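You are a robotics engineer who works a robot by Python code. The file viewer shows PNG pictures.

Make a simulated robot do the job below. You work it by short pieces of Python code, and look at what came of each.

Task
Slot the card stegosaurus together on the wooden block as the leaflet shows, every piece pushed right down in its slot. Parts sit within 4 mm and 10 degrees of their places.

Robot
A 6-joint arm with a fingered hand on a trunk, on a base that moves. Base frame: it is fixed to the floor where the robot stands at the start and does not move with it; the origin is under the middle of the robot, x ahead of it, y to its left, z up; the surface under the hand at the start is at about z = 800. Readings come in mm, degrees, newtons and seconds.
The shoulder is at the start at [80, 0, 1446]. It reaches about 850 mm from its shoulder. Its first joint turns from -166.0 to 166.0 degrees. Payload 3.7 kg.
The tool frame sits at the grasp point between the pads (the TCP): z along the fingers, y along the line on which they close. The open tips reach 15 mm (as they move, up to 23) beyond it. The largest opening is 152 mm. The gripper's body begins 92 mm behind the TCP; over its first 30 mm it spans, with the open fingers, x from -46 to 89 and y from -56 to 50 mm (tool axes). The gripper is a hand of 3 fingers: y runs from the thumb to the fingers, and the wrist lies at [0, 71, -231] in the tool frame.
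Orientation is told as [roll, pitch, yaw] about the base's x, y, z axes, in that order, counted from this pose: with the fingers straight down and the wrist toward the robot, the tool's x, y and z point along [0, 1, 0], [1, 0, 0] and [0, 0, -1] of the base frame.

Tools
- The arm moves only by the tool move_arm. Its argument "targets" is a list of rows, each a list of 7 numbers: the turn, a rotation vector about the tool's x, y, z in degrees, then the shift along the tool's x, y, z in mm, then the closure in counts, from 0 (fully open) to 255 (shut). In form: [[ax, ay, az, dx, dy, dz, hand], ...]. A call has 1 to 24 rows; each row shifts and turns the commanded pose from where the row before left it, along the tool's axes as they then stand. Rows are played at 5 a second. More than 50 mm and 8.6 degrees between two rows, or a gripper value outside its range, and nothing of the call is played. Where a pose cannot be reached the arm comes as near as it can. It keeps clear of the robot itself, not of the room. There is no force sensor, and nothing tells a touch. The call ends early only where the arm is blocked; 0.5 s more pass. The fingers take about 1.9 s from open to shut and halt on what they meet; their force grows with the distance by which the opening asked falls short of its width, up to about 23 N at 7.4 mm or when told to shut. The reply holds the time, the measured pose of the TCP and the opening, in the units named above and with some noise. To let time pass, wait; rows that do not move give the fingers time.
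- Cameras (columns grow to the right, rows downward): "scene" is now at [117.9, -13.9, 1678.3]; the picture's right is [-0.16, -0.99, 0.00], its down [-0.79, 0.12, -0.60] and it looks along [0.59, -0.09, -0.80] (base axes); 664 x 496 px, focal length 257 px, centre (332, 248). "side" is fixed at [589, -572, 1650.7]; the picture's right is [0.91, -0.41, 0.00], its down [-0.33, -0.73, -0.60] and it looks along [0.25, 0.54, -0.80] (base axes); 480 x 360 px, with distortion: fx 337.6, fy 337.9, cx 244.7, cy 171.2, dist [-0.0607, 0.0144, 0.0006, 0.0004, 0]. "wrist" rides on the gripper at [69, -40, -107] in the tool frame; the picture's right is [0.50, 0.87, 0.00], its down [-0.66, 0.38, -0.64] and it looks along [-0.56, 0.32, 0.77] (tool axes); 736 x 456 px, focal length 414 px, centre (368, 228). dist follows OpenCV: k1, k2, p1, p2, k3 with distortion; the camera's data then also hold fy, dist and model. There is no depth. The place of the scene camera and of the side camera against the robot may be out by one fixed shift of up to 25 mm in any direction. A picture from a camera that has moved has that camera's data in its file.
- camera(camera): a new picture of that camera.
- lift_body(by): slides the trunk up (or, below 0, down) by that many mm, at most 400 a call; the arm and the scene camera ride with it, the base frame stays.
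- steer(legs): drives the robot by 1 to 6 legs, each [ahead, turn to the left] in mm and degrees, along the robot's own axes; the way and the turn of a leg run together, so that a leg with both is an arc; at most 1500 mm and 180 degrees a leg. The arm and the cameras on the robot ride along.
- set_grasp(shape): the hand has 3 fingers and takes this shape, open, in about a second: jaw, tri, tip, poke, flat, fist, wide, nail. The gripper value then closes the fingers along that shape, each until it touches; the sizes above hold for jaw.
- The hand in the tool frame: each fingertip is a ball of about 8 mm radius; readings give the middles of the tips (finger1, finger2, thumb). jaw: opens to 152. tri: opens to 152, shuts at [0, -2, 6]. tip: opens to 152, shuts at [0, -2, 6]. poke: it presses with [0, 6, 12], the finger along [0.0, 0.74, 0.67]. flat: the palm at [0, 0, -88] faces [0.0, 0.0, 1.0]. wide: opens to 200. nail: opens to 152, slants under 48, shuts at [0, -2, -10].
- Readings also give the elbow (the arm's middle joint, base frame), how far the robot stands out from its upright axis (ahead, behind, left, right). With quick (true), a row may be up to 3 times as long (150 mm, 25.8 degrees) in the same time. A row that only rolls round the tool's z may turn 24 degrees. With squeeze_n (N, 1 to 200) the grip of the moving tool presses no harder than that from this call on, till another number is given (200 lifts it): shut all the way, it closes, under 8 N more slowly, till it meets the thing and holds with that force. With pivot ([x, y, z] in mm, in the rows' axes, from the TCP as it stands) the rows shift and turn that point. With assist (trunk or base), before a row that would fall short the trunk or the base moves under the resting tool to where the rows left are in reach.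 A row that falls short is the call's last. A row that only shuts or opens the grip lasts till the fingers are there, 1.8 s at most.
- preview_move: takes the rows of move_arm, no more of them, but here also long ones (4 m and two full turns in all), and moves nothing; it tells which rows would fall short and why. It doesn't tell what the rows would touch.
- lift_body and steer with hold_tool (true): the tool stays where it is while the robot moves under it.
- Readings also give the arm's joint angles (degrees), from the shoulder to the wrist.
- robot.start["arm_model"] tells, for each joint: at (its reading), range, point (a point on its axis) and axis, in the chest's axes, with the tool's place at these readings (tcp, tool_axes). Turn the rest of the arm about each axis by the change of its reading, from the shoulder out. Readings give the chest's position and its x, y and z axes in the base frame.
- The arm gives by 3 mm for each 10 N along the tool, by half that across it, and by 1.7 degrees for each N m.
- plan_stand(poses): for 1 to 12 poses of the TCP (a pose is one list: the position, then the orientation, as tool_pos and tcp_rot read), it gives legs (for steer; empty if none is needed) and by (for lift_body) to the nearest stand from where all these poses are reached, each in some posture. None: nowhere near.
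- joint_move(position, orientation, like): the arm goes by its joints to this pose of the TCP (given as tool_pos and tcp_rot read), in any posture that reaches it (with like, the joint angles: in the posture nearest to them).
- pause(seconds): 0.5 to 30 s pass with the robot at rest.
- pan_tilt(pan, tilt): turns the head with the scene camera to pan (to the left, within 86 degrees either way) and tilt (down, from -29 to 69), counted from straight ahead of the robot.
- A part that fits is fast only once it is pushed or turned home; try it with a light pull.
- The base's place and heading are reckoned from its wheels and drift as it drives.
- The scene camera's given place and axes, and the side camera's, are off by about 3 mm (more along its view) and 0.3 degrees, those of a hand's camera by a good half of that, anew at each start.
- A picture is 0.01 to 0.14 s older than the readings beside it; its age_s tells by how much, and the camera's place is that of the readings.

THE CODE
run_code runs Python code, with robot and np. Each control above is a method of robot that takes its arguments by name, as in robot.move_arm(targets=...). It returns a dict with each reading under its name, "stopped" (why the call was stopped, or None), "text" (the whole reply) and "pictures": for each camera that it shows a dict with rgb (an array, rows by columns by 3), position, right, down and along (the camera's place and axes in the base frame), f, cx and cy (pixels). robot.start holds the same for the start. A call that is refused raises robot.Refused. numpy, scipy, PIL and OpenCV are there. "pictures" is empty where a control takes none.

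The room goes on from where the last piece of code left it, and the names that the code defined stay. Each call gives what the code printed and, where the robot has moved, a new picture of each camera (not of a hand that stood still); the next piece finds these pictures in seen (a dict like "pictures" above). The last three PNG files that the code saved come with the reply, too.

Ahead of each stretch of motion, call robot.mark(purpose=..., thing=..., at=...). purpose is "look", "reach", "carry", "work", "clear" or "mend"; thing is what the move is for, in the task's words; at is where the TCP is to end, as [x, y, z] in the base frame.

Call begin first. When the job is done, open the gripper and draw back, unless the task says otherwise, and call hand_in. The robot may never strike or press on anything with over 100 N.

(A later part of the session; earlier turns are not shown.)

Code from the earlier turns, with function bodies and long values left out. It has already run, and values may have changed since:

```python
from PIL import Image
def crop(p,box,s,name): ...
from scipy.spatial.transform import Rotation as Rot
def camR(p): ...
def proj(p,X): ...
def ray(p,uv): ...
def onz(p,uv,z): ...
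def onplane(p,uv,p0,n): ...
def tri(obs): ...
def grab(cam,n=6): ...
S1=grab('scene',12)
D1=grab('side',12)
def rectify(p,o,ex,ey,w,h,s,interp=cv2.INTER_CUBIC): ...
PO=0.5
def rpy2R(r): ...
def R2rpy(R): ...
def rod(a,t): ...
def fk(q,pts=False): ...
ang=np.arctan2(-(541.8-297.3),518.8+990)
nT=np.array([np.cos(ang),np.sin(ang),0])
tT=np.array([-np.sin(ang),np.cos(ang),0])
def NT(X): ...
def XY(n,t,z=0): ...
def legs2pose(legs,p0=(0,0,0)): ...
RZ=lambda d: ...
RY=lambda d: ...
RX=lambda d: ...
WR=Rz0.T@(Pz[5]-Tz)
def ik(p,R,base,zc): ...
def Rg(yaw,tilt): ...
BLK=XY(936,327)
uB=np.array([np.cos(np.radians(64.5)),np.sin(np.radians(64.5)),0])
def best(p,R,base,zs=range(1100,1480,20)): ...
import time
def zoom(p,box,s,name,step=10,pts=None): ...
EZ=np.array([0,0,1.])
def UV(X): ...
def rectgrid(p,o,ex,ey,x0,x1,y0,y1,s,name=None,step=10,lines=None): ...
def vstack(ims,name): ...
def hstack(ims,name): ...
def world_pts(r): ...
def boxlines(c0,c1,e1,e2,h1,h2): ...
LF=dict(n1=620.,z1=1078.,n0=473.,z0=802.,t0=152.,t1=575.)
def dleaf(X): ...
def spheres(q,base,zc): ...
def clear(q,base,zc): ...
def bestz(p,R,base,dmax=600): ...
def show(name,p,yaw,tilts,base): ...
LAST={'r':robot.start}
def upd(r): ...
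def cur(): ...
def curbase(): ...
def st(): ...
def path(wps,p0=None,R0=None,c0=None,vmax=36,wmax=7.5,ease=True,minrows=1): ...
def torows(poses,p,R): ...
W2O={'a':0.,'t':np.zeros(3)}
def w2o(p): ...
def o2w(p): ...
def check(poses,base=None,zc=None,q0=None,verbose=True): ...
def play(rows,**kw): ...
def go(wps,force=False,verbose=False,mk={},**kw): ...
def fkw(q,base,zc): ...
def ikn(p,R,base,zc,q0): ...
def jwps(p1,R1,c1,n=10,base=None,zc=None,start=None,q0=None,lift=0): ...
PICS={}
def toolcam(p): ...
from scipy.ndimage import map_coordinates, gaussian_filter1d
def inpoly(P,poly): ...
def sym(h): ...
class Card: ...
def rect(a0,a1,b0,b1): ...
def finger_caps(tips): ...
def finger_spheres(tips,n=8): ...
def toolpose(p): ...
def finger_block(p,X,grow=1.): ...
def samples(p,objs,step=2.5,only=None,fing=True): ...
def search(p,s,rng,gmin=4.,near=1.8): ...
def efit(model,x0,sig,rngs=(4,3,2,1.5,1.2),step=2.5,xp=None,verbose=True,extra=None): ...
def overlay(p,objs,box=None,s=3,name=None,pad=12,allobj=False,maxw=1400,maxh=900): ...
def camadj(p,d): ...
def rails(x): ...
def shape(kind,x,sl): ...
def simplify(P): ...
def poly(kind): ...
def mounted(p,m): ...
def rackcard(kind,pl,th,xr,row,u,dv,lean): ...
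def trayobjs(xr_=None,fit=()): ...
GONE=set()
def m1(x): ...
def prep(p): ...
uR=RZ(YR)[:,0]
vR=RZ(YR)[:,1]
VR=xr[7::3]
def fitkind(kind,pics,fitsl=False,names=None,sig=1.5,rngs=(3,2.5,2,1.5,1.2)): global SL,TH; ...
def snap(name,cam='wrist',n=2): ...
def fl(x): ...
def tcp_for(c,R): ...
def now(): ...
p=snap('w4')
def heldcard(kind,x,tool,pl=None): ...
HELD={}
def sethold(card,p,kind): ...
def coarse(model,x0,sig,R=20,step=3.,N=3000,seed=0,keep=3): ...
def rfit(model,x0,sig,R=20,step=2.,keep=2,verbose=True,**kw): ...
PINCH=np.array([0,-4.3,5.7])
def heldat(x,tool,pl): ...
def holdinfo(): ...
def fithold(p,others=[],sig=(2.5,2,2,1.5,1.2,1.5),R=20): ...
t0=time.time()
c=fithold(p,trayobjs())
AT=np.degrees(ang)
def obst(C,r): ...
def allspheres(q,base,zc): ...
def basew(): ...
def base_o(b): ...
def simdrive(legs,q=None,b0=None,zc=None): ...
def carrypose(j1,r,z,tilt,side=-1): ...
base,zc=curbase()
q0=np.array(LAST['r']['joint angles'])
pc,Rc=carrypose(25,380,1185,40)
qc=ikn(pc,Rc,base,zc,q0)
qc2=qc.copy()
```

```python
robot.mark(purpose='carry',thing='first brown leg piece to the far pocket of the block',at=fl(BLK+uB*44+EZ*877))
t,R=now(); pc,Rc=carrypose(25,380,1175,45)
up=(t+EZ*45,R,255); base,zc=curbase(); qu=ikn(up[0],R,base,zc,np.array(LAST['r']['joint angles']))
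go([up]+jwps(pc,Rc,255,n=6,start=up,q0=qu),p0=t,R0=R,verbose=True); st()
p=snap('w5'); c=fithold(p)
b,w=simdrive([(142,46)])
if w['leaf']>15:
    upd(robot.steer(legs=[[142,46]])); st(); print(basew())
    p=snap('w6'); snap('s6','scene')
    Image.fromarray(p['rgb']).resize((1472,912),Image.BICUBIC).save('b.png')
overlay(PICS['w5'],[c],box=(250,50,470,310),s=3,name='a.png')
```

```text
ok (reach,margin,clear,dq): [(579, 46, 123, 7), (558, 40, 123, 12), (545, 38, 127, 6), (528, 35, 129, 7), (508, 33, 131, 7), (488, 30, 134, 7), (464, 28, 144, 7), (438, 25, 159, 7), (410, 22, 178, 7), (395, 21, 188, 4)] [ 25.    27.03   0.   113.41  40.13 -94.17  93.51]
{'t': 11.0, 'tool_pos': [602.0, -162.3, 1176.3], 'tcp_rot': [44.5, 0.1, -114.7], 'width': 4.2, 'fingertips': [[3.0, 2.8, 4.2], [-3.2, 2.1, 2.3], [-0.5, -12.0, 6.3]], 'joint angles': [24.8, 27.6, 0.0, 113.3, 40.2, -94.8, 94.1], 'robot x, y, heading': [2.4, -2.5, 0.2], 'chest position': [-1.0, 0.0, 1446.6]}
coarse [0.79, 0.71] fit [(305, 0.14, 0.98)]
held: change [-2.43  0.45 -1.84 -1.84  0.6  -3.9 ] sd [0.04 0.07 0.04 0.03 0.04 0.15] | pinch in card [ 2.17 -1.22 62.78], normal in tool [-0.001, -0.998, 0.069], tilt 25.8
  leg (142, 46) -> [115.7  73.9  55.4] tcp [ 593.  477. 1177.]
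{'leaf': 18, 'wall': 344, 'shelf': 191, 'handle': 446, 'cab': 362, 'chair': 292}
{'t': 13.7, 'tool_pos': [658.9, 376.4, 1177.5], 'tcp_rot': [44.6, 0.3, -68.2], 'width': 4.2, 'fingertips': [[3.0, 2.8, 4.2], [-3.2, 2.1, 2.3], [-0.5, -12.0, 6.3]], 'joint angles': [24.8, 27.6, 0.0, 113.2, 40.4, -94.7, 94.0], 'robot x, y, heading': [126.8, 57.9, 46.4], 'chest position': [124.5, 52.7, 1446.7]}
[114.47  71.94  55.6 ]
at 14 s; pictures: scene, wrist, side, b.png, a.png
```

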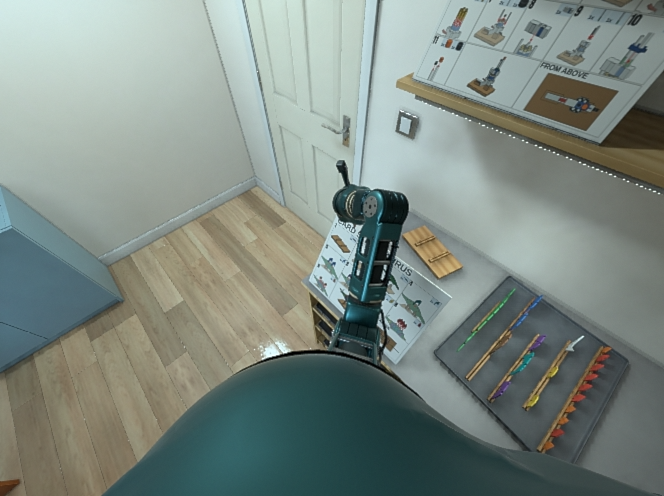

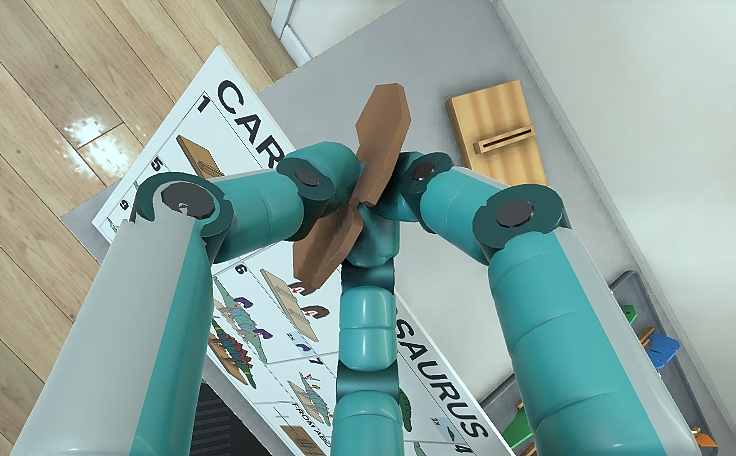

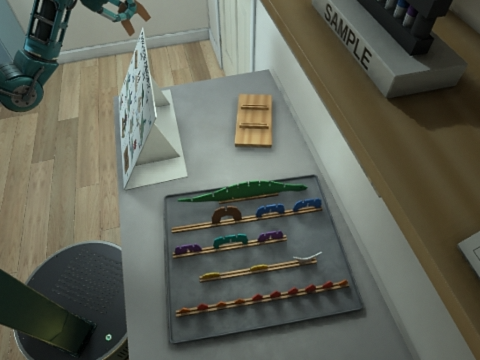

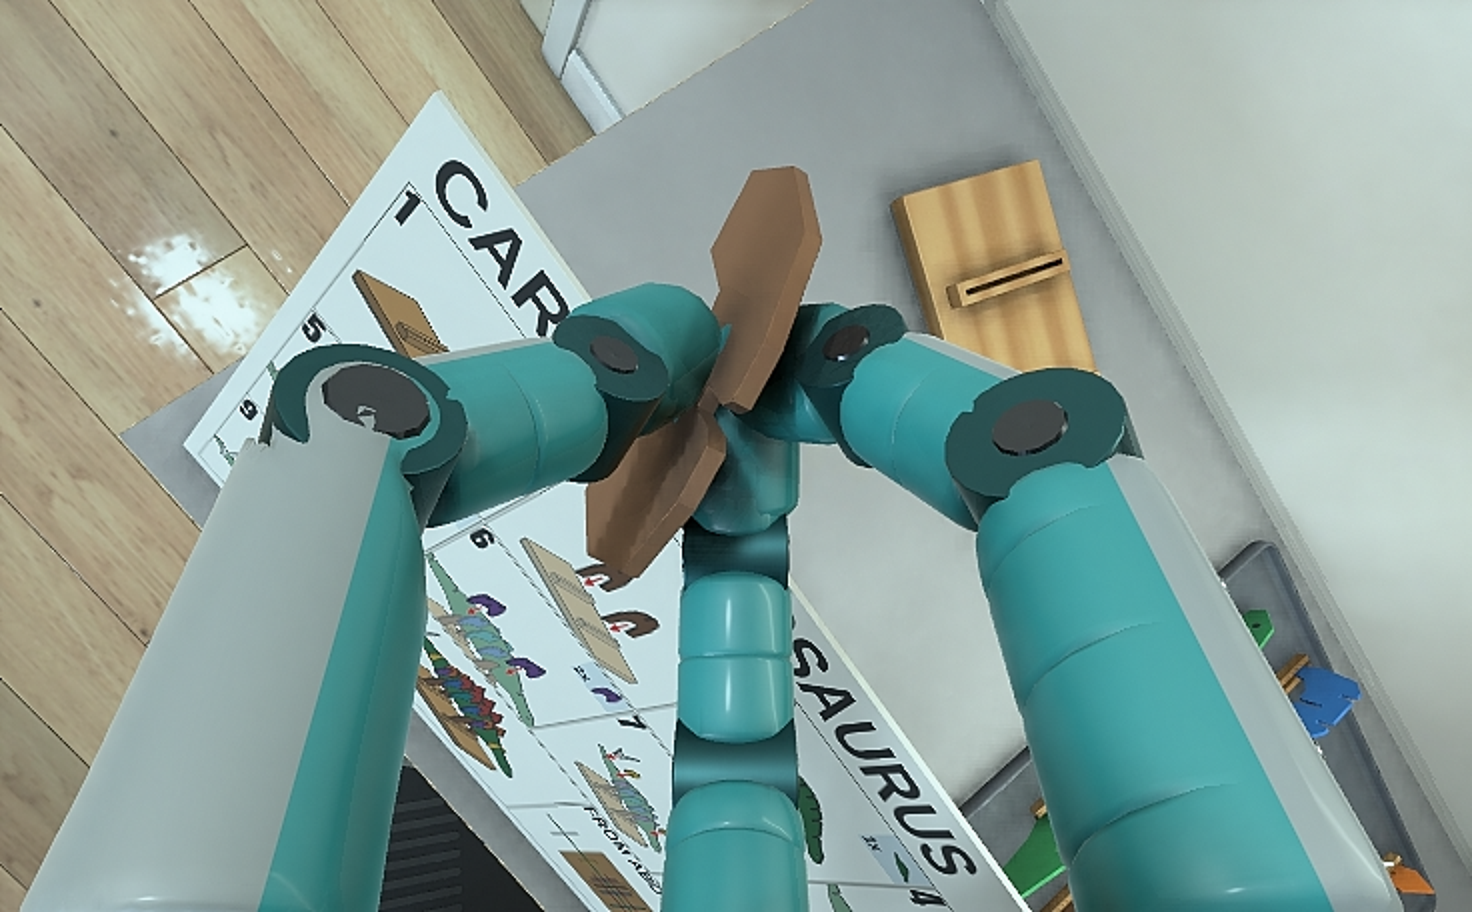

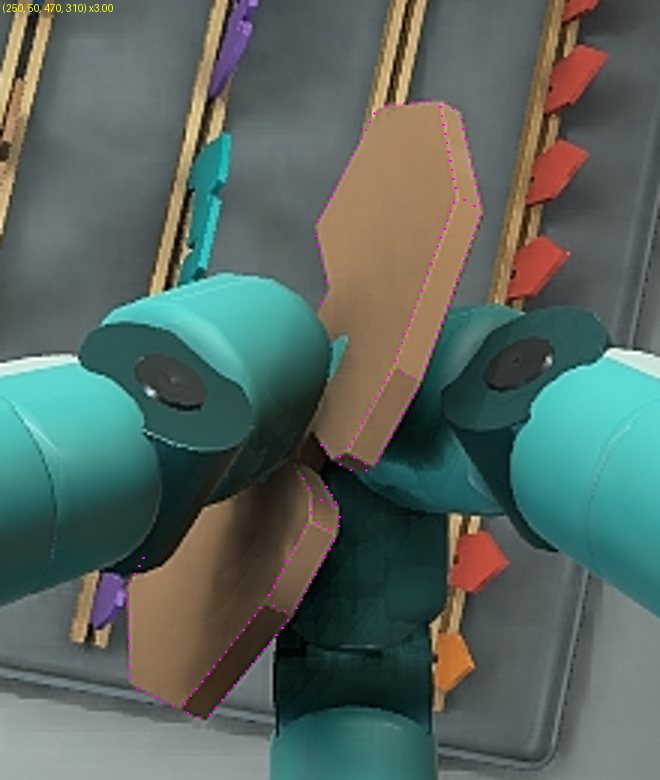

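```python
p=PICS['w6']; s6=PICS['s6']
print('leaflet TL',NT(tri([(p,(219,45.5)),(S1,(148,234.5))])[0]),tri([(p,(219,45.5)),(S1,(148,234.5))])[1])
print('leaflet BL',NT(onz(p,(92,223),800)),'table corner',NT(onz(p,(60,217),797)),'table left edge',NT(onz(p,[(262,91),(400,2)],797)),'back',NT(onz(p,[(492,2),(610,240)],797)))
print('TR',tri([(s6,(452,297)),(S1,(284,234.5))]), NT(tri([(s6,(452,297)),(S1,(284,234.5))])[0]))
print('shelf corner',NT(tri([(s6,(396.5,81)),(S1,(108.5,84))])[0]),tri([(s6,(396.5,81)),(S1,(108.5,84))])[1])
print('block scene',NT(onz(s6,[(404,235),(425,225),(463,267),(438,279)],812)))
print('blue cab',NT(onz(s6,[(123,300),(0,372),(107,265)],0)),'wall',NT(onz(s6,[(255,184),(110,265)],0)))
e=np.array([LF['n1']-LF['n0'],LF['z1']-LF['z0']]); e/=np.linalg.norm(e); eL=nT*e[0]+EZ*e[1]
o=XY(LF['n0'],575,802)
rectgrid(p,o,-tT,eL,0,430,0,320,3.3,'a.png',step=1000)
rectgrid(s6,o,-tT,eL,0,430,0,320,2,'b.png',step=1000)
zoom(p,(435,70,565,195),7,'c.png')
```

```text
leaflet TL [ 608.68  568.91 1081.56] [array([14.7,  4.2]), array([-2.5,  1.2])]
leaflet BL [456.   579.11 800.  ] table corner [436.57 601.   797.  ] table left edge [[688.2  603.97 797.  ]
 [917.32 609.82 797.  ]] back [[1053.45  544.32  797.  ]
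 [1030.48  123.75  797.  ]]
TR (array([ 662.39,   57.67, 1042.8 ]), [array([ 0.9, -0.4]), array([-0.3,  0.7])]) [ 644.64  162.88 1042.8 ]
shelf corner [ 946.17  665.55 1359.49] [array([ 1.7, -1.9]), array([-0.3,  2.4])]
block scene [[ 915.68  468.62  812.  ]
 [1032.14  439.54  812.  ]
 [ 953.12  205.35  812.  ]
 [ 832.93  243.11  812.  ]]
blue cab [[ -341.72  1757.31     0.  ]
 [-1034.02  1765.28     0.  ]
 [ -334.96  2157.02     0.  ]] wall [[1041.1  2191.72    0.  ]
 [-317.95 2141.      0.  ]]
at 14 s; pictures: a.png, b.png, c.png
```

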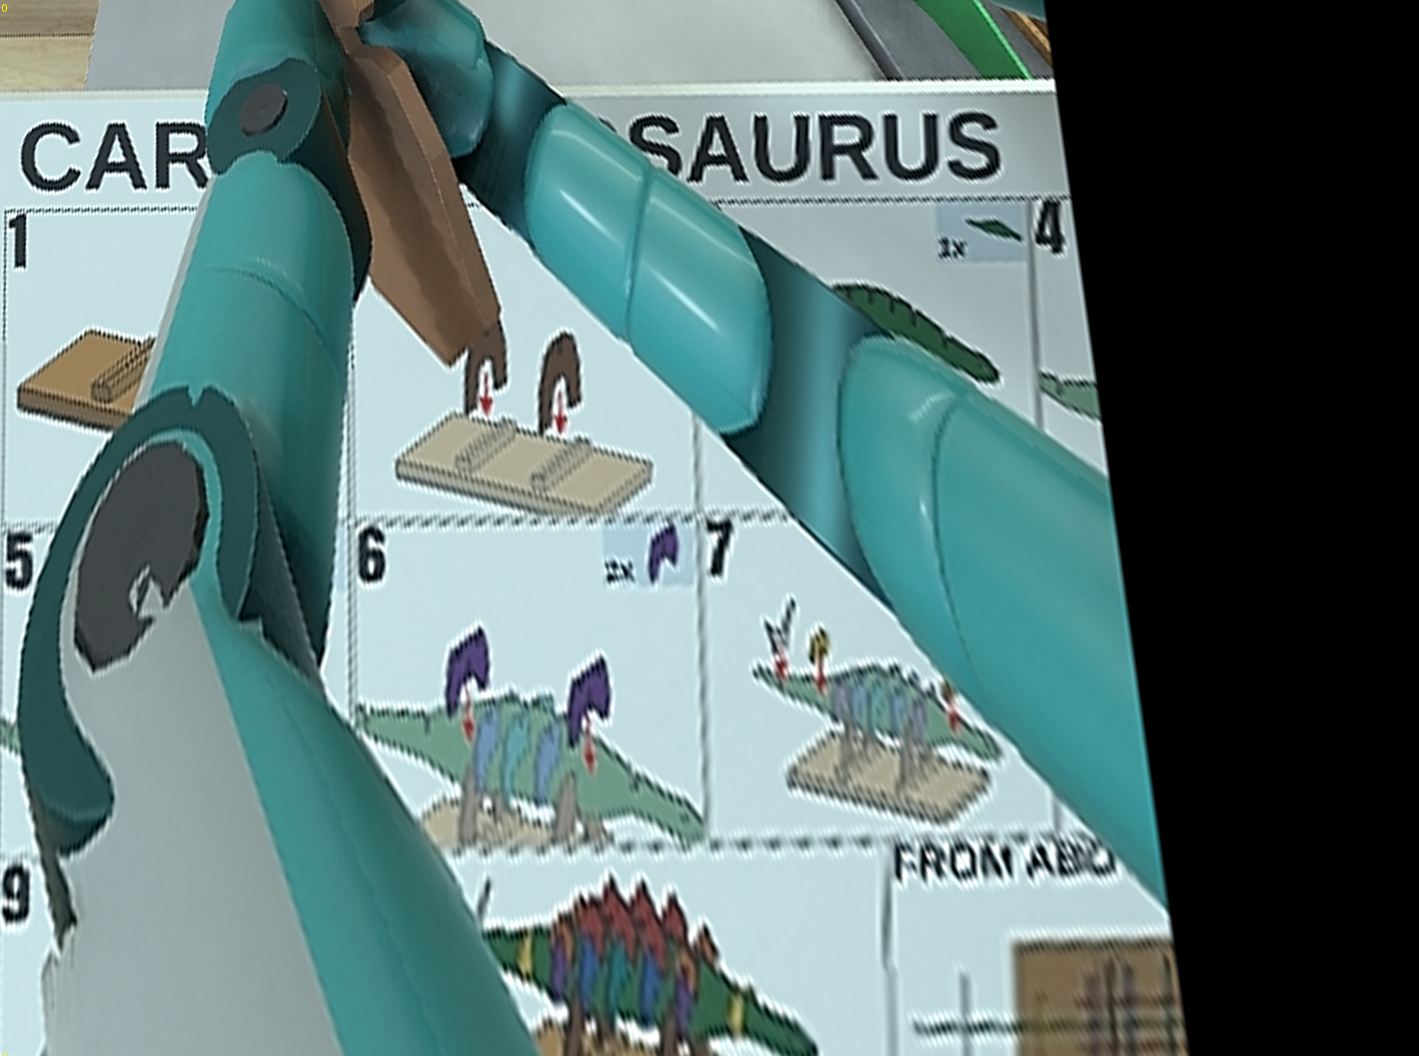

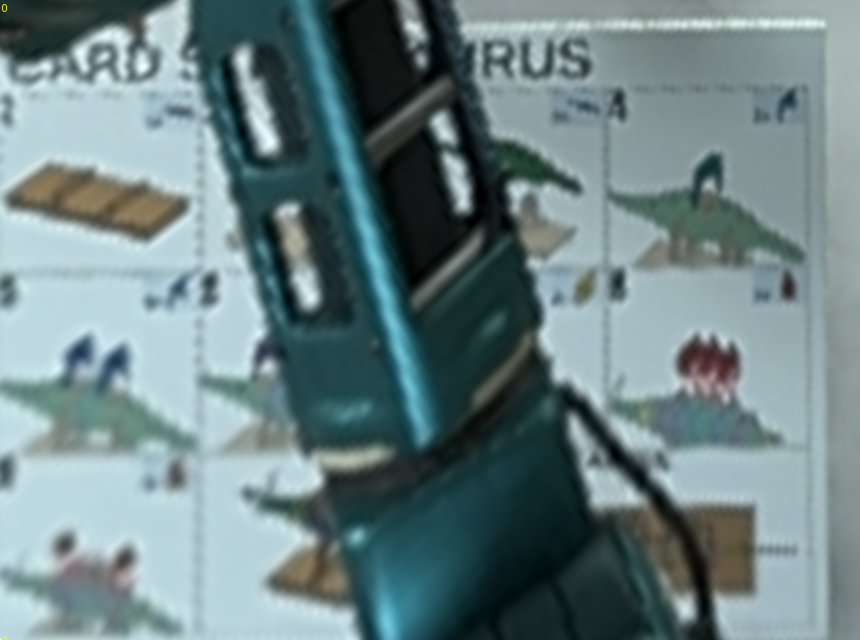

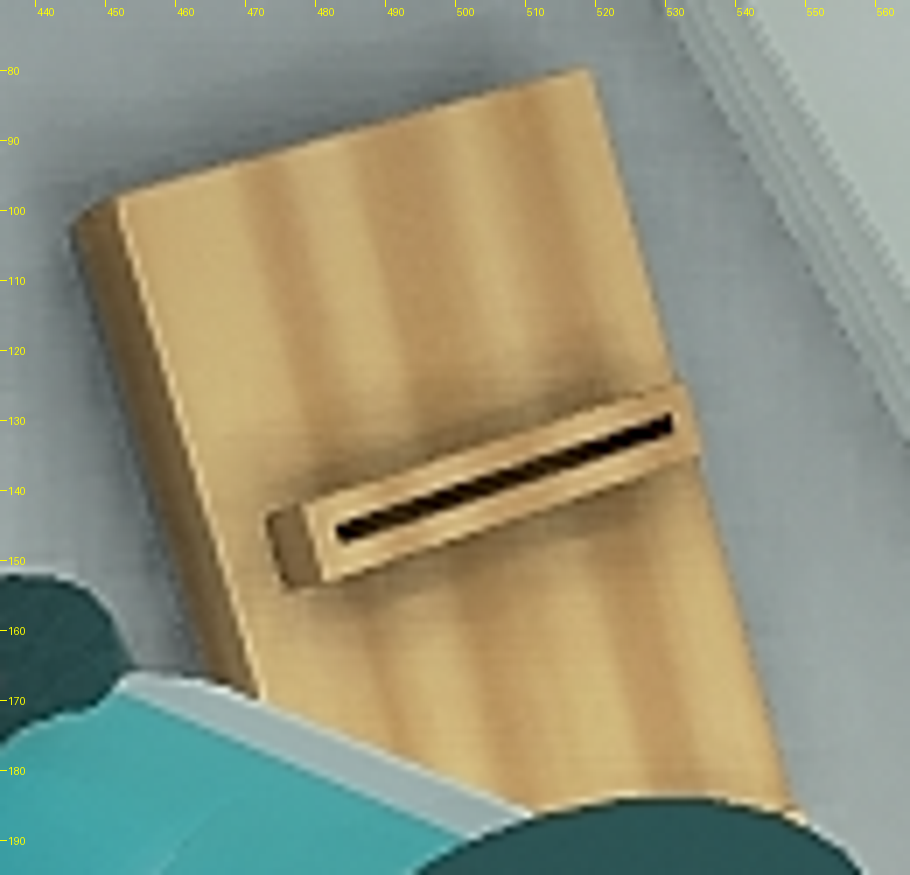

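```python
for k,pts in [('w0',[(183,0),(150,70),(120,135)]),('w2',[(5,319.5),(190,357),(320,381.5),(420,403),(540,427)]),('w3',[(0,0)][:0])]:
    if pts: print(k,[NT(onz(PICS[k],pts,z))[:,:2].round(1).tolist() for z in (797,790)])
prep(S1); prep(D1)
GONE.discard('leg1'); T_=trayobjs(fit=('all','rails')); GONE.add('leg1')
xs,sd=rfit(lambda x:[(camadj(D1,x),T_)],np.zeros(6),[10,10,10,.2,.2,.2],R=12); print('side',xs,sd)
overlay(camadj(D1,xs),T_,s=6,name='a.png'); XSIDE=xs
T_=trayobjs(fit=('all','rails'))
s2=prep(dict(seen['scene'])); 
xs2,sd=rfit(lambda x:[(camadj(s6,x),T_)],np.zeros(6),[10,10,10,.2,.2,.2],R=12); print('scene6',xs2,sd)
overlay(camadj(s6,xs2),T_,s=6,name='b.png')
zoom(PICS['w2'],(0,280,600,456),2.4,'c.png',step=20)
```

```text
w0 [[[439.9, -41.9], [439.8, -86.6], [440.1, -137.5]], [[438.6, -44.7], [438.5, -90.8], [438.8, -143.3]]]
w2 [[[443.7, 120.8], [443.1, 9.5], [444.1, -87.7], [442.5, -178.3], [442.2, -309.2]], [[438.7, 123.6], [438.1, 9.4], [439.1, -90.4], [437.5, -183.3], [437.1, -317.6]]]
coarse [0.87] fit [(1522, 0.2, 0.98)]
side [ -8.01 -15.09   3.22  -0.02   0.1   -0.1 ] [2.45 2.01 1.6  0.15 0.15 0.06]
coarse [0.85] fit [(1054, 0.23, 0.93)]
scene6 [-17.8    2.97   4.18  -0.13  -0.09  -0.79] [2.44 2.15 2.25 0.16 0.14 0.05]
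at 14 s; pictures: a.png, b.png, c.png
```

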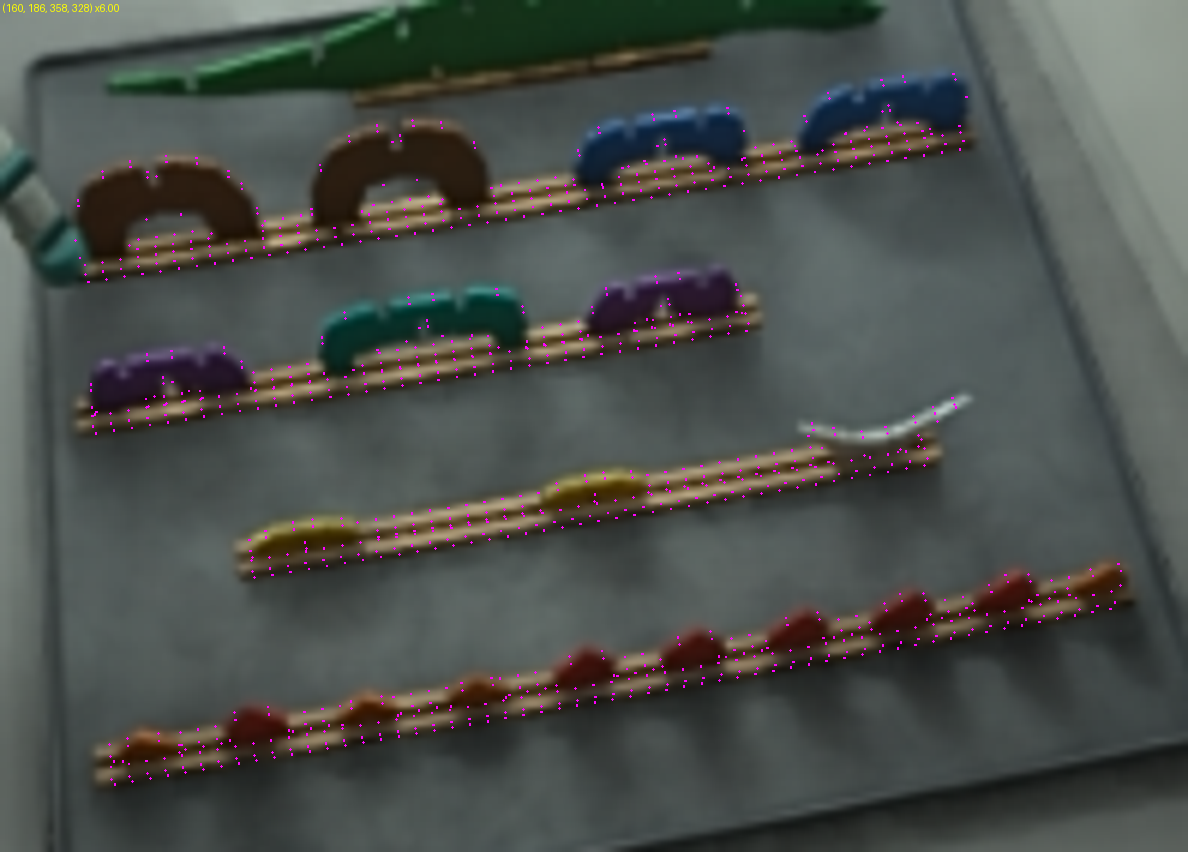

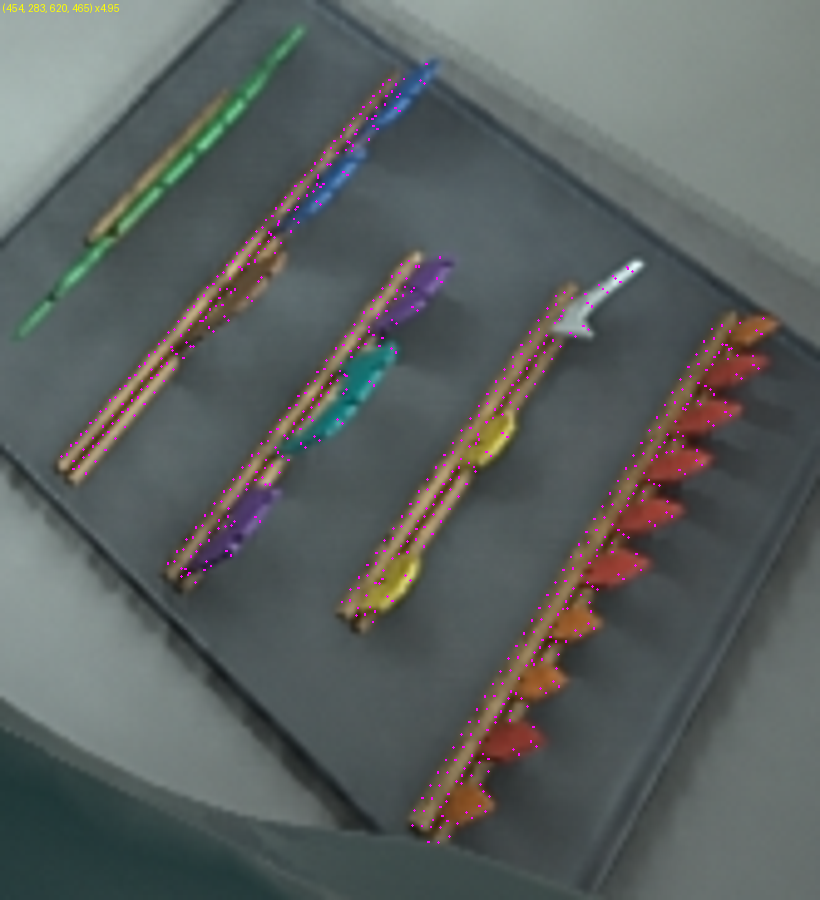

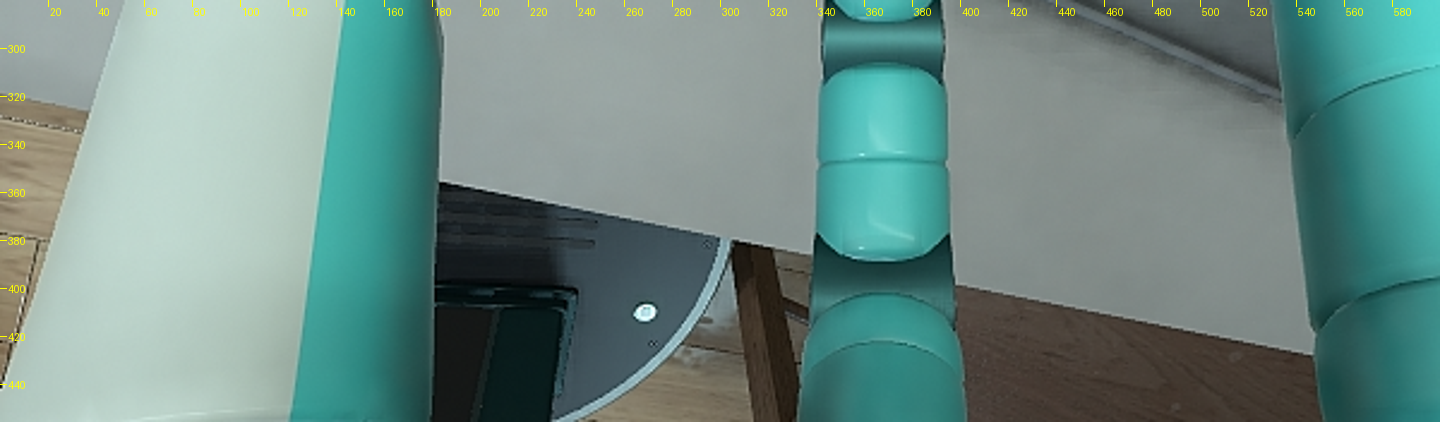

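```python
GONE.discard('leg1'); T_=trayobjs(fit=('all','rails')); GONE.add('leg1')
for o in T_:
    o.mask=(lambda o: (lambda X: proj(S1,o.w(X))[:,0]>358))(o)
xs1,sd=rfit(lambda x:[(camadj(S1,x),T_)],np.r_[-8,-12,3,0,0,0],[8,8,5,.15,.15,.15],R=10); print('scene0',xs1,sd)
Sc=camadj(S1,xs1); Dc=camadj(D1,XSIDE); ZTAB=791.5
print('front scene',NT(onz(Sc,[(164,321),(290,322),(400,322.5),(599,323)],ZTAB)))
print('front side',NT(onz(Dc,[(114,97),(120,220),(128,355)],ZTAB)))
print('back scene',NT(onz(Sc,[(214,199.5),(523,201)],ZTAB)),'back side',NT(onz(Dc,[(269.5,69.5),(408,358)],ZTAB)))
print('cab bottom',NT(onz(Sc,[(492.5,366.5),(405,366),(239,367.5)],0)))
X,e=tri([(Sc,(148,234.5)),(Dc,(142.6,27))]); print('TL',NT(X),e)
d6=prep(dict(seen['side'])); zoom(d6,(100,15,200,200),5,'a.png')
zoom(S1,(160,310,260,375),12,'b.png')
print('block scene',NT(onz(Sc,[(233,221),(245.5,203.5),(292,215),(282,234)],807)))
print('block side',NT(onz(Dc,[(239,94),(272,95),(272,144.5),(234.8,143.2)],807)))
p=PICS['w6']; print('block w6',NT(onz(p,[(452,98.3),(519.5,79.7)],807)),NT(onz(p,[(445,102.5)],ZTAB)))
print('pocket w6',NT(onz(p,[(478.3,141.5),(481,153),(535,134.7),(532,124.3),(483,146.3),(531,130.3)],820)),NT(onz(p,[(472.7,143.3),(475.7,154.3)],807)))
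```

```text
coarse [0.88] fit [(498, 0.29, 0.94)]
scene0 [-15.85  -2.41   3.44   0.04   0.03  -0.02] [4.07 2.85 3.78 0.14 0.14 0.12]
front scene [[ 440.67  602.52  791.5 ]
 [ 438.9   151.98  791.5 ]
 [ 438.72 -239.56  791.5 ]
 [ 439.88 -945.85  791.5 ]]
front side [[ 442.88  607.65  791.5 ]
 [ 440.05   56.57  791.5 ]
 [ 436.41 -306.44  791.5 ]]
back scene [[1071.55  600.34  791.5 ]
 [1066.43 -952.16  791.5 ]] back side [[1071.54  606.5   791.5 ]
 [1056.24 -484.77  791.5 ]]
cab bottom [[ 464.71 -972.69    0.  ]
 [ 465.24 -441.35    0.  ]
 [ 452.43  567.42    0.  ]]
TL [ 614.81  577.96 1067.63] [array([-0.5, -0.6]), array([-0.2,  0.7])]
block scene [[ 910.84  461.71  807.  ]
 [1026.88  427.87  807.  ]
 [ 950.14  192.92  807.  ]
 [ 833.63  225.9   807.  ]]
block side [[ 907.1   474.59  807.  ]
 [1025.48  436.21  807.  ]
 [ 948.6   201.51  807.  ]
 [ 830.96  239.78  807.  ]]
block w6 [[ 902.33  465.6   807.  ]
 [1018.77  429.44  807.  ]] [[900.   465.54 791.5 ]]
pocket w6 [[893.49 397.5  820.  ]
 [887.68 382.39 820.  ]
 [982.41 353.02 820.  ]
 [986.88 368.06 820.  ]
 [896.01 388.05 820.  ]
 [980.07 362.01 820.  ]] [[893.44 397.7  807.  ]
 [888.33 382.57 807.  ]]
at 14 s; pictures: a.png, b.png
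```

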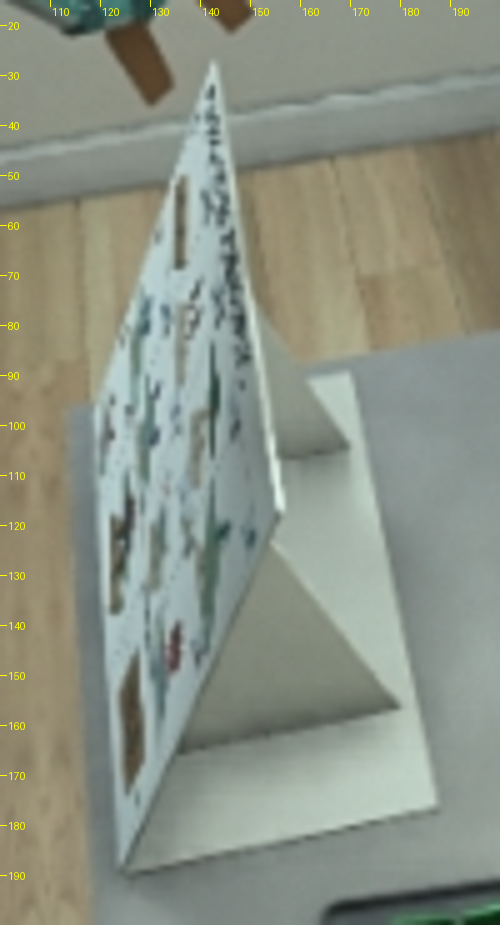

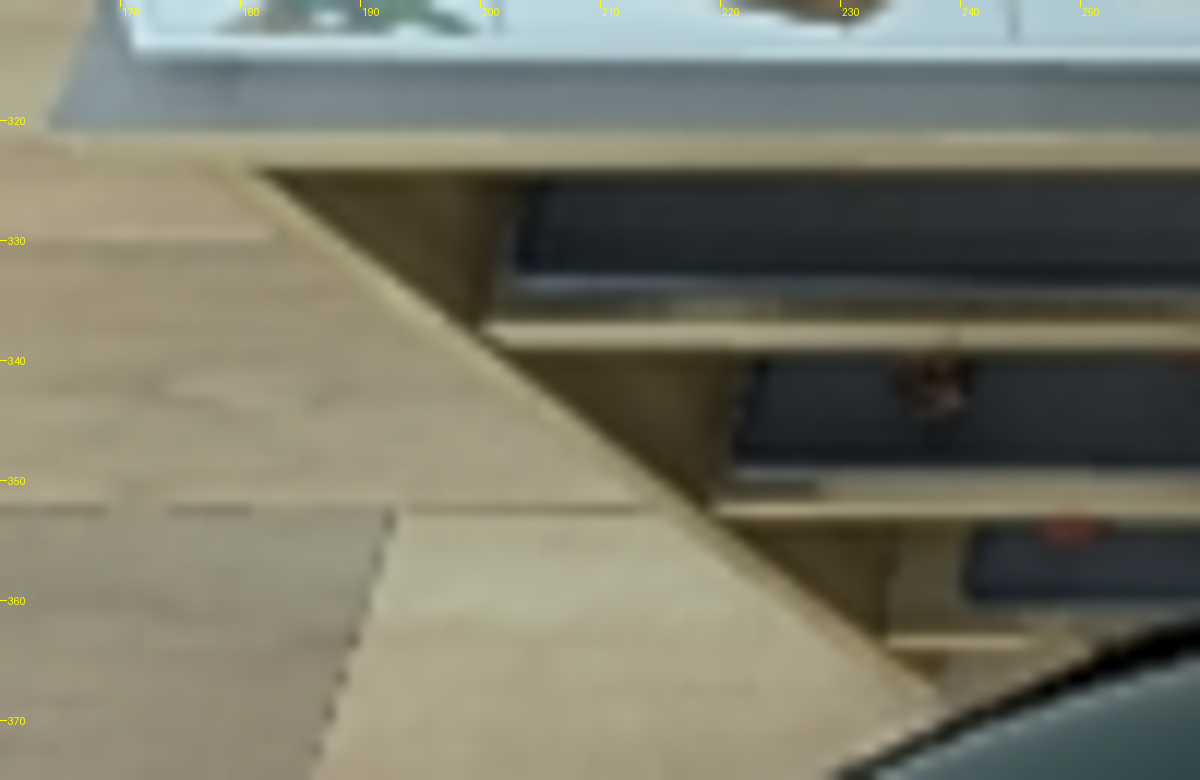

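```python
LF.update(n1=615.,z1=1070.,n0=462.,z0=795.,t0=150.,t1=580.)
CABN,CABT=458.,580.
def obst(C,r):
    N=NT(o2w(C)) ; out={'leaf':(dleaf(o2w(C))-r).min(),'wall':(1062-N[:,0]-r).min()}
    d=np.linalg.norm(N-np.clip(N,[845,-1000,1345],[1100,680,1800]),axis=1); out['shelf']=(d-r).min()
    d=np.linalg.norm(N-np.clip(N,[995,780,950],[1100,1100,1130]),axis=1); out['handle']=(d-r).min()
    return out
def simdrive(legs,q=None,b0=None,zc=None,verbose=True):
    b=basew() if b0 is None else np.array(b0,float); q=np.array(LAST['r']['joint angles']) if q is None else q; zc=curbase()[1] if zc is None else zc
    worst={}
    for a,tu in legs:
        for f in np.linspace(0,1,13):
            bb=np.array(legs2pose([(a*f,tu*f)],b)); o=obst(*allspheres(q,base_o(bb),zc))
            o['cab']=np.linalg.norm(bb[:2]-np.clip(bb[:2],[CABN,-1000],[1100,CABT]))
            e=np.array([-403,122.]); s=np.clip((bb[:2]-[330,-412])@e/(e@e),0,1); o['chair']=np.linalg.norm(bb[:2]-[330,-412]-s*e)
            for k,v in o.items(): worst[k]=min(worst.get(k,1e9),round(float(v)))
        b=bb
        if verbose: print('  leg',(round(a),round(tu,1)),'->',b.round(1),'tcp',NT(o2w(fkw(q,base_o(b),zc)[0])).round())
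    if verbose: print(worst)
    return b,worst
base,zc=curbase(); q0=np.array(LAST['r']['joint angles'])
pc2,Rc2=carrypose(58,400,1175,50); qc2=ikn(pc2,Rc2,base,zc,q0); print(qc2)
legs=[[70,35.3],[440,0],[505,-90],[150,-22]]
b,w=simdrive(legs,q=qc2)
poses,rows=path(jwps(pc2,Rc2,255,n=4),vmax=45); check(poses)
print([round(min(obst(*allspheres(ikn(p,R,base,zc,q0),base,zc)).values())) for p,R,c in poses])
BLK=XY(928,331); bo=base_o(b)
for nm,c,R in [('leg far',BLK+uB*46+EZ*870,Rg(-115.5,25.8)),('leg near',BLK-uB*46+EZ*870,Rg(-115.5,20)),('rib',BLK+EZ*930,Rg(-115.5,30))]:
    r=bestz(c,R,bo); print(nm,[(x[1],round(x[0]),round(x[2])) for x in r[::3]])
```

```text
[ 58.    27.98   0.   107.34  40.09 -86.43  87.  ]
  leg (70, 35.3) -> [134.3 137.9  90.9] tcp [ 579.  590. 1175.]
  leg (440, 0) -> [127.4 577.9  90.9] tcp [ 572. 1030. 1175.]
  leg (505, -90) -> [443.7 904.4   0.9] tcp [ 896.  460. 1175.]
  leg (150, -22) -> [590.5 878.3 -21.1] tcp [ 844.  297. 1175.]
{'leaf': 23, 'wall': 94, 'shelf': 18, 'handle': 66, 'cab': 298, 'chair': 401}
ok (reach,margin,clear,dq): [(398, 21, 83, 2), (401, 22, 83, 4), (403, 23, 88, 4), (406, 24, 87, 4), (409, 25, 88, 4), (412, 26, 91, 4), (414, 27, 94, 4), (417, 28, 97, 4), (419, 29, 98, 2)] [ 58.    27.98   0.   107.34  40.09 -86.43  87.  ]
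[35, 26, 34, 52, 69, 85, 94, 97, 98]
leg far [(1310, 73, 586), (1340, 82, 599)]
leg near []
rib []
at 14 s; pictures: none, as the robot has not moved
```

```python
def scan(name,c,yaw,tilts,b,cmin=12):
    s=''; bo=base_o(b)
    for tl in tilts:
        R=Rg(yaw+W2O['a'],tl); r=bestz(tcp_for(w2o(c),R),R,bo,dmax=598)
        r=[(min(obst(*spheres(x[3],bo,x[1])).values()),)+x[1:] for x in r]
        if r:
            bb=max(r,key=lambda x:x[0]); ok=[x[1] for x in r if x[0]>cmin]
            s+=f' | {tl}: c{bb[0]:.0f} '+(f'{ok[0]}-{ok[-1]}' if ok else 'x')
        else: s+=f' | {tl}: --'
    print(f'{name:9s}',yaw,s)
for b in [(590,878,-21),(560,870,-50),(600,865,-60),(520,870,-60),(680,868,-60)]:
    print('== L',b)
    scan('leg far',BLK+uB*46+EZ*870,-115.5,[26],b); scan('leg near',BLK-uB*46+EZ*870,64.5,[0,-15],b)
    scan('teal',BLK+EZ*935,64.5,[0,-15],b); scan('spk',BLK+uB*150+EZ*900,64.5,[-30,-40],b); scan('body',BLK+EZ*920,154.5,[0,15],b)
    scan('pl teal',BLK+XY(16,-4,950),154.5,[0,20,35],b)
for tb in [0,60,120,200]:
    b=(170,tb,0); print('== F',b)
    scan('leg near',BLK-uB*46+EZ*870,-115.5,[15,20,25,30],b); scan('teal',BLK+EZ*935,-115.5,[25,30,35,40],b)
    scan('blue near',BLK-uB*28+EZ*932,-115.5,[25,30,35,40],b); scan('pur near',BLK-uB*56+EZ*925,-115.5,[20,25,30,35],b); scan('yel near',BLK-uB*100+EZ*905,-115.5,[20,25,30,35],b)
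    scan('pl teal',BLK+XY(16,-4,950),154.5,[-30,-40,-50],b); scan('pl blue',BLK-uB*28+XY(16,-4,947),154.5,[-30,-40,-50],b); scan('pl pur',BLK-uB*56+XY(16,-4,938),154.5,[-30,-40,-50],b)
    scan('pick bl2',uR*967+vR*VR[0]+EZ*855,-104.9,[35,40,45],b); scan('pick o4',uR*998+vR*VR[3]+EZ*822,75.1,[-40,-50,-60],b);scan('pick r5',uR*913+vR*VR[3]+EZ*828,75.1,[-30,-40,-50],b)
```

```text
== L (590, 878, -21)
leg far   -115.5  | 26: c73 1320-1330
leg near  64.5  | 0: c77 1050-1310 | -15: c91 1050-1390
teal      64.5  | 0: c64 1050-1440 | -15: c79 1050-1470
spk       64.5  | -30: c53 1140-1470 | -40: c64 1110-1470
body      154.5  | 0: c72 1050-1420 | 15: c68 1050-1470
pl teal   154.5  | 0: c56 1050-1430 | 20: c51 1050-1470 | 35: c48 1050-1470
== L (560, 870, -50)
leg far   -115.5  | 26: c56 1310-1370
leg near  64.5  | 0: c77 1050-1320 | -15: c91 1050-1410
teal      64.5  | 0: c64 1060-1450 | -15: c78 1080-1470
spk       64.5  | -30: c52 1150-1470 | -40: c64 1110-1470
body      154.5  | 0: c72 1050-1450 | 15: c68 1050-1470
pl teal   154.5  | 0: c56 1050-1460 | 20: c51 1050-1470 | 35: c48 1050-1470
== L (600, 865, -60)
leg far   -115.5  | 26: c73 1350-1410
leg near  64.5  | 0: c77 1050-1380 | -15: c91 1050-1450
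teal      64.5  | 0: c64 1140-1470 | -15: c78 1130-1470
spk       64.5  | -30: c52 1170-1470 | -40: c64 1130-1470
body      154.5  | 0: c72 1110-1470 | 15: c68 1110-1470
pl teal   154.5  | 0: c56 1100-1470 | 20: c51 1110-1470 | 35: c48 1060-1470
== L (520, 870, -60)
leg far   -115.5  | 26: c30 1320-1340
leg near  64.5  | 0: c63 1050-1250 | -15: c66 1050-1370
teal      64.5  | 0: c64 1050-1390 | -15: c78 1050-1470
spk       64.5  | -30: c52 1120-1470 | -40: c64 1080-1470
body      154.5  | 0: c72 1050-1410 | 15: c68 1050-1470
pl teal   154.5  | 0: c56 1050-1420 | 20: c51 1050-1470 | 35: c48 1050-1470
== L (680, 868, -60)
leg far   -115.5  | 26: c72 1400-1440
leg near  64.5  | 0: c77 1050-1440 | -15: c91 1050-1470
teal      64.5  | 0: c64 1180-1470 | -15: c78 1170-1470
spk       64.5  | -30: c52 1190-1470 | -40: c64 1190-1470
body      154.5  | 0: c72 1180-1470 | 15: c68 1170-1470
pl teal   154.5  | 0: c56 1200-1470 | 20: c51 1170-1470 | 35: c48 1130-1470
== F (170, 0, 0)
leg near  -115.5  | 15: -- | 20: -- | 25: -- | 30: c-38 x
teal      -115.5  | 25: -- | 30: -- | 35: -- | 40: c-31 x
blue near -115.5  | 25: -- | 30: c-44 x | 35: c-17 x | 40: c-2 x
pur near  -115.5  | 20: -- | 25: c-21 x | 30: c-7 x | 35: c9 x
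yel near  -115.5  | 20: c-5 x | 25: c9 x | 30: c15 1340-1340 | 35: c2 x
pl teal   154.5  | -30: -- | -40: -- | -50: c-10 x
pl blue   154.5  | -30: -- | -40: c-10 x | -50: c9 x
pl pur    154.5  | -30: -- | -40: c10 x | -50: c25 1050-1270
pick bl2  -104.9  | 35: c74 1050-1160 | 40: c75 1050-1210 | 45: c76 1050-1240
pick o4   75.1  | -40: -- | -50: c67 1050-1090 | -60: c67 1050-1140
pick r5   75.1  | -30: c138 1050-1230 | -40: c150 1050-1280 | -50: c152 1050-1300
== F (170, 60, 0)
leg near  -115.5  | 15: -- | 20: c-44 x | 25: c-39 x | 30: c-34 x
teal      -115.5  | 25: -- | 30: c-20 x | 35: c-2 x | 40: c8 x
blue near -115.5  | 25: c-3 x | 30: c7 x | 35: c15 1330-1330 | 40: c16 1350-1350
pur near  -115.5  | 20: c-5 x | 25: c12 1310-1310 | 30: c18 1340-1340 | 35: c21 1350-1360
yel near  -115.5  | 20: c9 x | 25: c15 1350-1350 | 30: c25 1370-1380 | 35: c13 1390-1390
pl teal   154.5  | -30: -- | -40: c-44 x | -50: c-27 x
pl blue   154.5  | -30: -- | -40: c-7 x | -50: c-12 x
pl pur    154.5  | -30: c-2 x | -40: c1 x | -50: c8 x
pick bl2  -104.9  | 35: -- | 40: c75 1050-1150 | 45: c76 1050-1190
pick o4   75.1  | -40: -- | -50: -- | -60: c67 1050-1060
pick r5   75.1  | -30: c138 1050-1140 | -40: c150 1050-1230 | -50: c152 1050-1250
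== F (170, 120, 0)
leg near  -115.5  | 15: c-47 x | 20: c-38 x | 25: c-35 x | 30: c-22 x
teal      -115.5  | 25: c6 x | 30: c9 x | 35: c16 1340-1340 | 40: c20 1360-1360
blue near -115.5  | 25: c18 1320-1320 | 30: c22 1340-1350 | 35: c35 1360-1380 | 40: c25 1380-1390
pur near  -115.5  | 20: c16 1310-1310 | 25: c24 1340-1350 | 30: c34 1360-1380 | 35: c34 1380-1400
yel near  -115.5  | 20: c10 x | 25: c29 1370-1380 | 30: c28 1390-1400 | 35: c16 1410-1410
pl teal   154.5  | -30: -- | -40: c-17 x | -50: c-31 x
pl blue   154.5  | -30: c-3 x | -40: c-3 x | -50: c-22 x
pl pur    154.5  | -30: c11 x | -40: c-3 x | -50: c-7 x
pick bl2  -104.9  | 35: -- | 40: -- | 45: c76 1050-1100
pick o4   75.1  | -40: -- | -50: -- | -60: --
pick r5   75.1  | -30: -- | -40: c135 1050-1130 | -50: c142 1050-1190
== F (170, 200, 0)
leg near  -115.5  | 15: c-44 x | 20: c-36 x | 25: c-24 x | 30: c-14 x
teal      -115.5  | 25: c23 1320-1330 | 30: c35 1350-1370 | 35: c37 1370-1390 | 40: c28 1380-1400
blue near -115.5  | 25: c32 1340-1360 | 30: c40 1360-1390 | 35: c42 1380-1410 | 40: c31 1400-1420
pur near  -115.5  | 20: c26 1330-1340 | 25: c38 1360-1380 | 30: c39 1370-1400 | 35: c37 1390-1420
yel near  -115.5  | 20: c14 1350-1350 | 25: c23 1370-1380 | 30: c31 1390-1410 | 35: c18 1420-1420
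pl teal   154.5  | -30: c-9 x | -40: c-12 x | -50: c-27 x
pl blue   154.5  | -30: c10 x | -40: c2 x | -50: c-22 x
pl pur    154.5  | -30: c15 1310-1310 | -40: c-1 x | -50: c-29 x
pick bl2  -104.9  | 35: -- | 40: -- | 45: --
pick o4   75.1  | -40: -- | -50: -- | -60: --
pick r5   75.1  | -30: -- | -40: -- | -50: --
at 14 s; pictures: none, as the robot has not moved
```

```python
pc2,Rc2=carrypose(45,370,1180,53); qc2=ikn(pc2,Rc2,base,zc,q0); print(qc2)
legs=[[70,35.3],[478,0],[505,-90],[160,-56]]
b,w=simdrive(legs,q=qc2)
if min(w['leaf'],w['wall'],w['shelf'],w['handle'])>=15:
    go(jwps(pc2,Rc2,255,n=4),vmax=45)
    upd(robot.steer(legs=legs[:3])); st(); print(basew())
    p=snap('w7'); s7=snap('s7','scene'); snap('d7','side')
    Image.fromarray(s7['rgb']).resize((1328,992),Image.BICUBIC).save('a.png')
```

```text
[ 45.    23.59   0.   114.36  40.11 -86.13  86.75]
  leg (70, 35.3) -> [134.3 137.9  90.9] tcp [ 468.  665. 1180.]
  leg (478, 0) -> [126.8 615.9  90.9] tcp [ 460. 1143. 1180.]
  leg (505, -90) -> [443.1 942.4   0.9] tcp [ 970.  609. 1180.]
  leg (160, -56) -> [580.  872.4 -55.1] tcp [ 598.  249. 1180.]
{'leaf': 12, 'wall': 36, 'shelf': 7, 'handle': 7, 'cab': 292, 'chair': 401}
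at 14 s; pictures: none, as the robot has not moved
```

```python
res=[]
for j1 in [50,55,60]:
  for r_ in [380,420]:
    for z_,tl in [(1180,53),(1190,58),(1185,48)]:
        pc2,Rc2=carrypose(j1,r_,z_,tl); qc2=ikn(pc2,Rc2,base,zc,q0)
        b,w=simdrive(legs,q=qc2,verbose=False); res.append((min(w['leaf'],w['wall'],w['shelf'],w['handle']),j1,r_,z_,tl,w))
res.sort(key=lambda x:-x[0])
for r in res[:5]: print(r)
_,j1,r_,z_,tl,w=res[0]
if res[0][0]>=20:
    pc2,Rc2=carrypose(j1,r_,z_,tl)
    go(jwps(pc2,Rc2,255,n=4),vmax=45)
    upd(robot.steer(legs=legs[:3])); st(); print(basew())
    p=snap('w7'); s7=snap('s7','scene'); snap('d7','side')
    Image.fromarray(s7['rgb']).resize((1328,992),Image.BICUBIC).save('a.png')
```

```text
(15, 50, 380, 1180, 53, {'leaf': 21, 'wall': 58, 'shelf': 15, 'handle': 20, 'cab': 292, 'chair': 401})
(15, 55, 380, 1180, 53, {'leaf': 28, 'wall': 86, 'shelf': 15, 'handle': 49, 'cab': 292, 'chair': 401})
(15, 55, 420, 1180, 53, {'leaf': 28, 'wall': 54, 'shelf': 15, 'handle': 17, 'cab': 292, 'chair': 401})
(15, 60, 380, 1180, 53, {'leaf': 27, 'wall': 114, 'shelf': 15, 'handle': 71, 'cab': 292, 'chair': 401})
(15, 60, 420, 1180, 53, {'leaf': 27, 'wall': 82, 'shelf': 15, 'handle': 48, 'cab': 292, 'chair': 401})
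at 14 s; pictures: none, as the robot has not moved
```

```python
def linez(obs):
    A=[];b=[]
    for p,uv in obs:
        d=NT(ray(p,uv)); c=NT(p['position']); n=np.array([d[2],-d[0]]); A.append(n); b.append(n@c[[0,2]])
    return np.linalg.lstsq(np.array(A),np.array(b),rcond=None)[0]
zoom(S1,(100,60,260,110),8,'a.png'); zoom(D1,(300,60,440,240),5,'b.png')
print('top edge',linez([(Sc,(330,84.5)),(Dc,(1000/3,300/3))]),'bottom',linez([(Sc,(330,92)),(Dc,(1140/3,588/3))]), 'led',linez([(Sc,(330,97)),(Dc,(1137/3,590/3))]))
for z in (1370,1390): print(NT(onz(Sc,(108.5,84.5),z)))
```

```text
top edge [ 835.43 1404.55] bottom [ 834.3  1387.23] led [ 842.86 1371.37]
[ 924.93  651.59 1370.  ]
[ 872.22  609.8  1390.  ]
at 14 s; pictures: a.png, b.png
```

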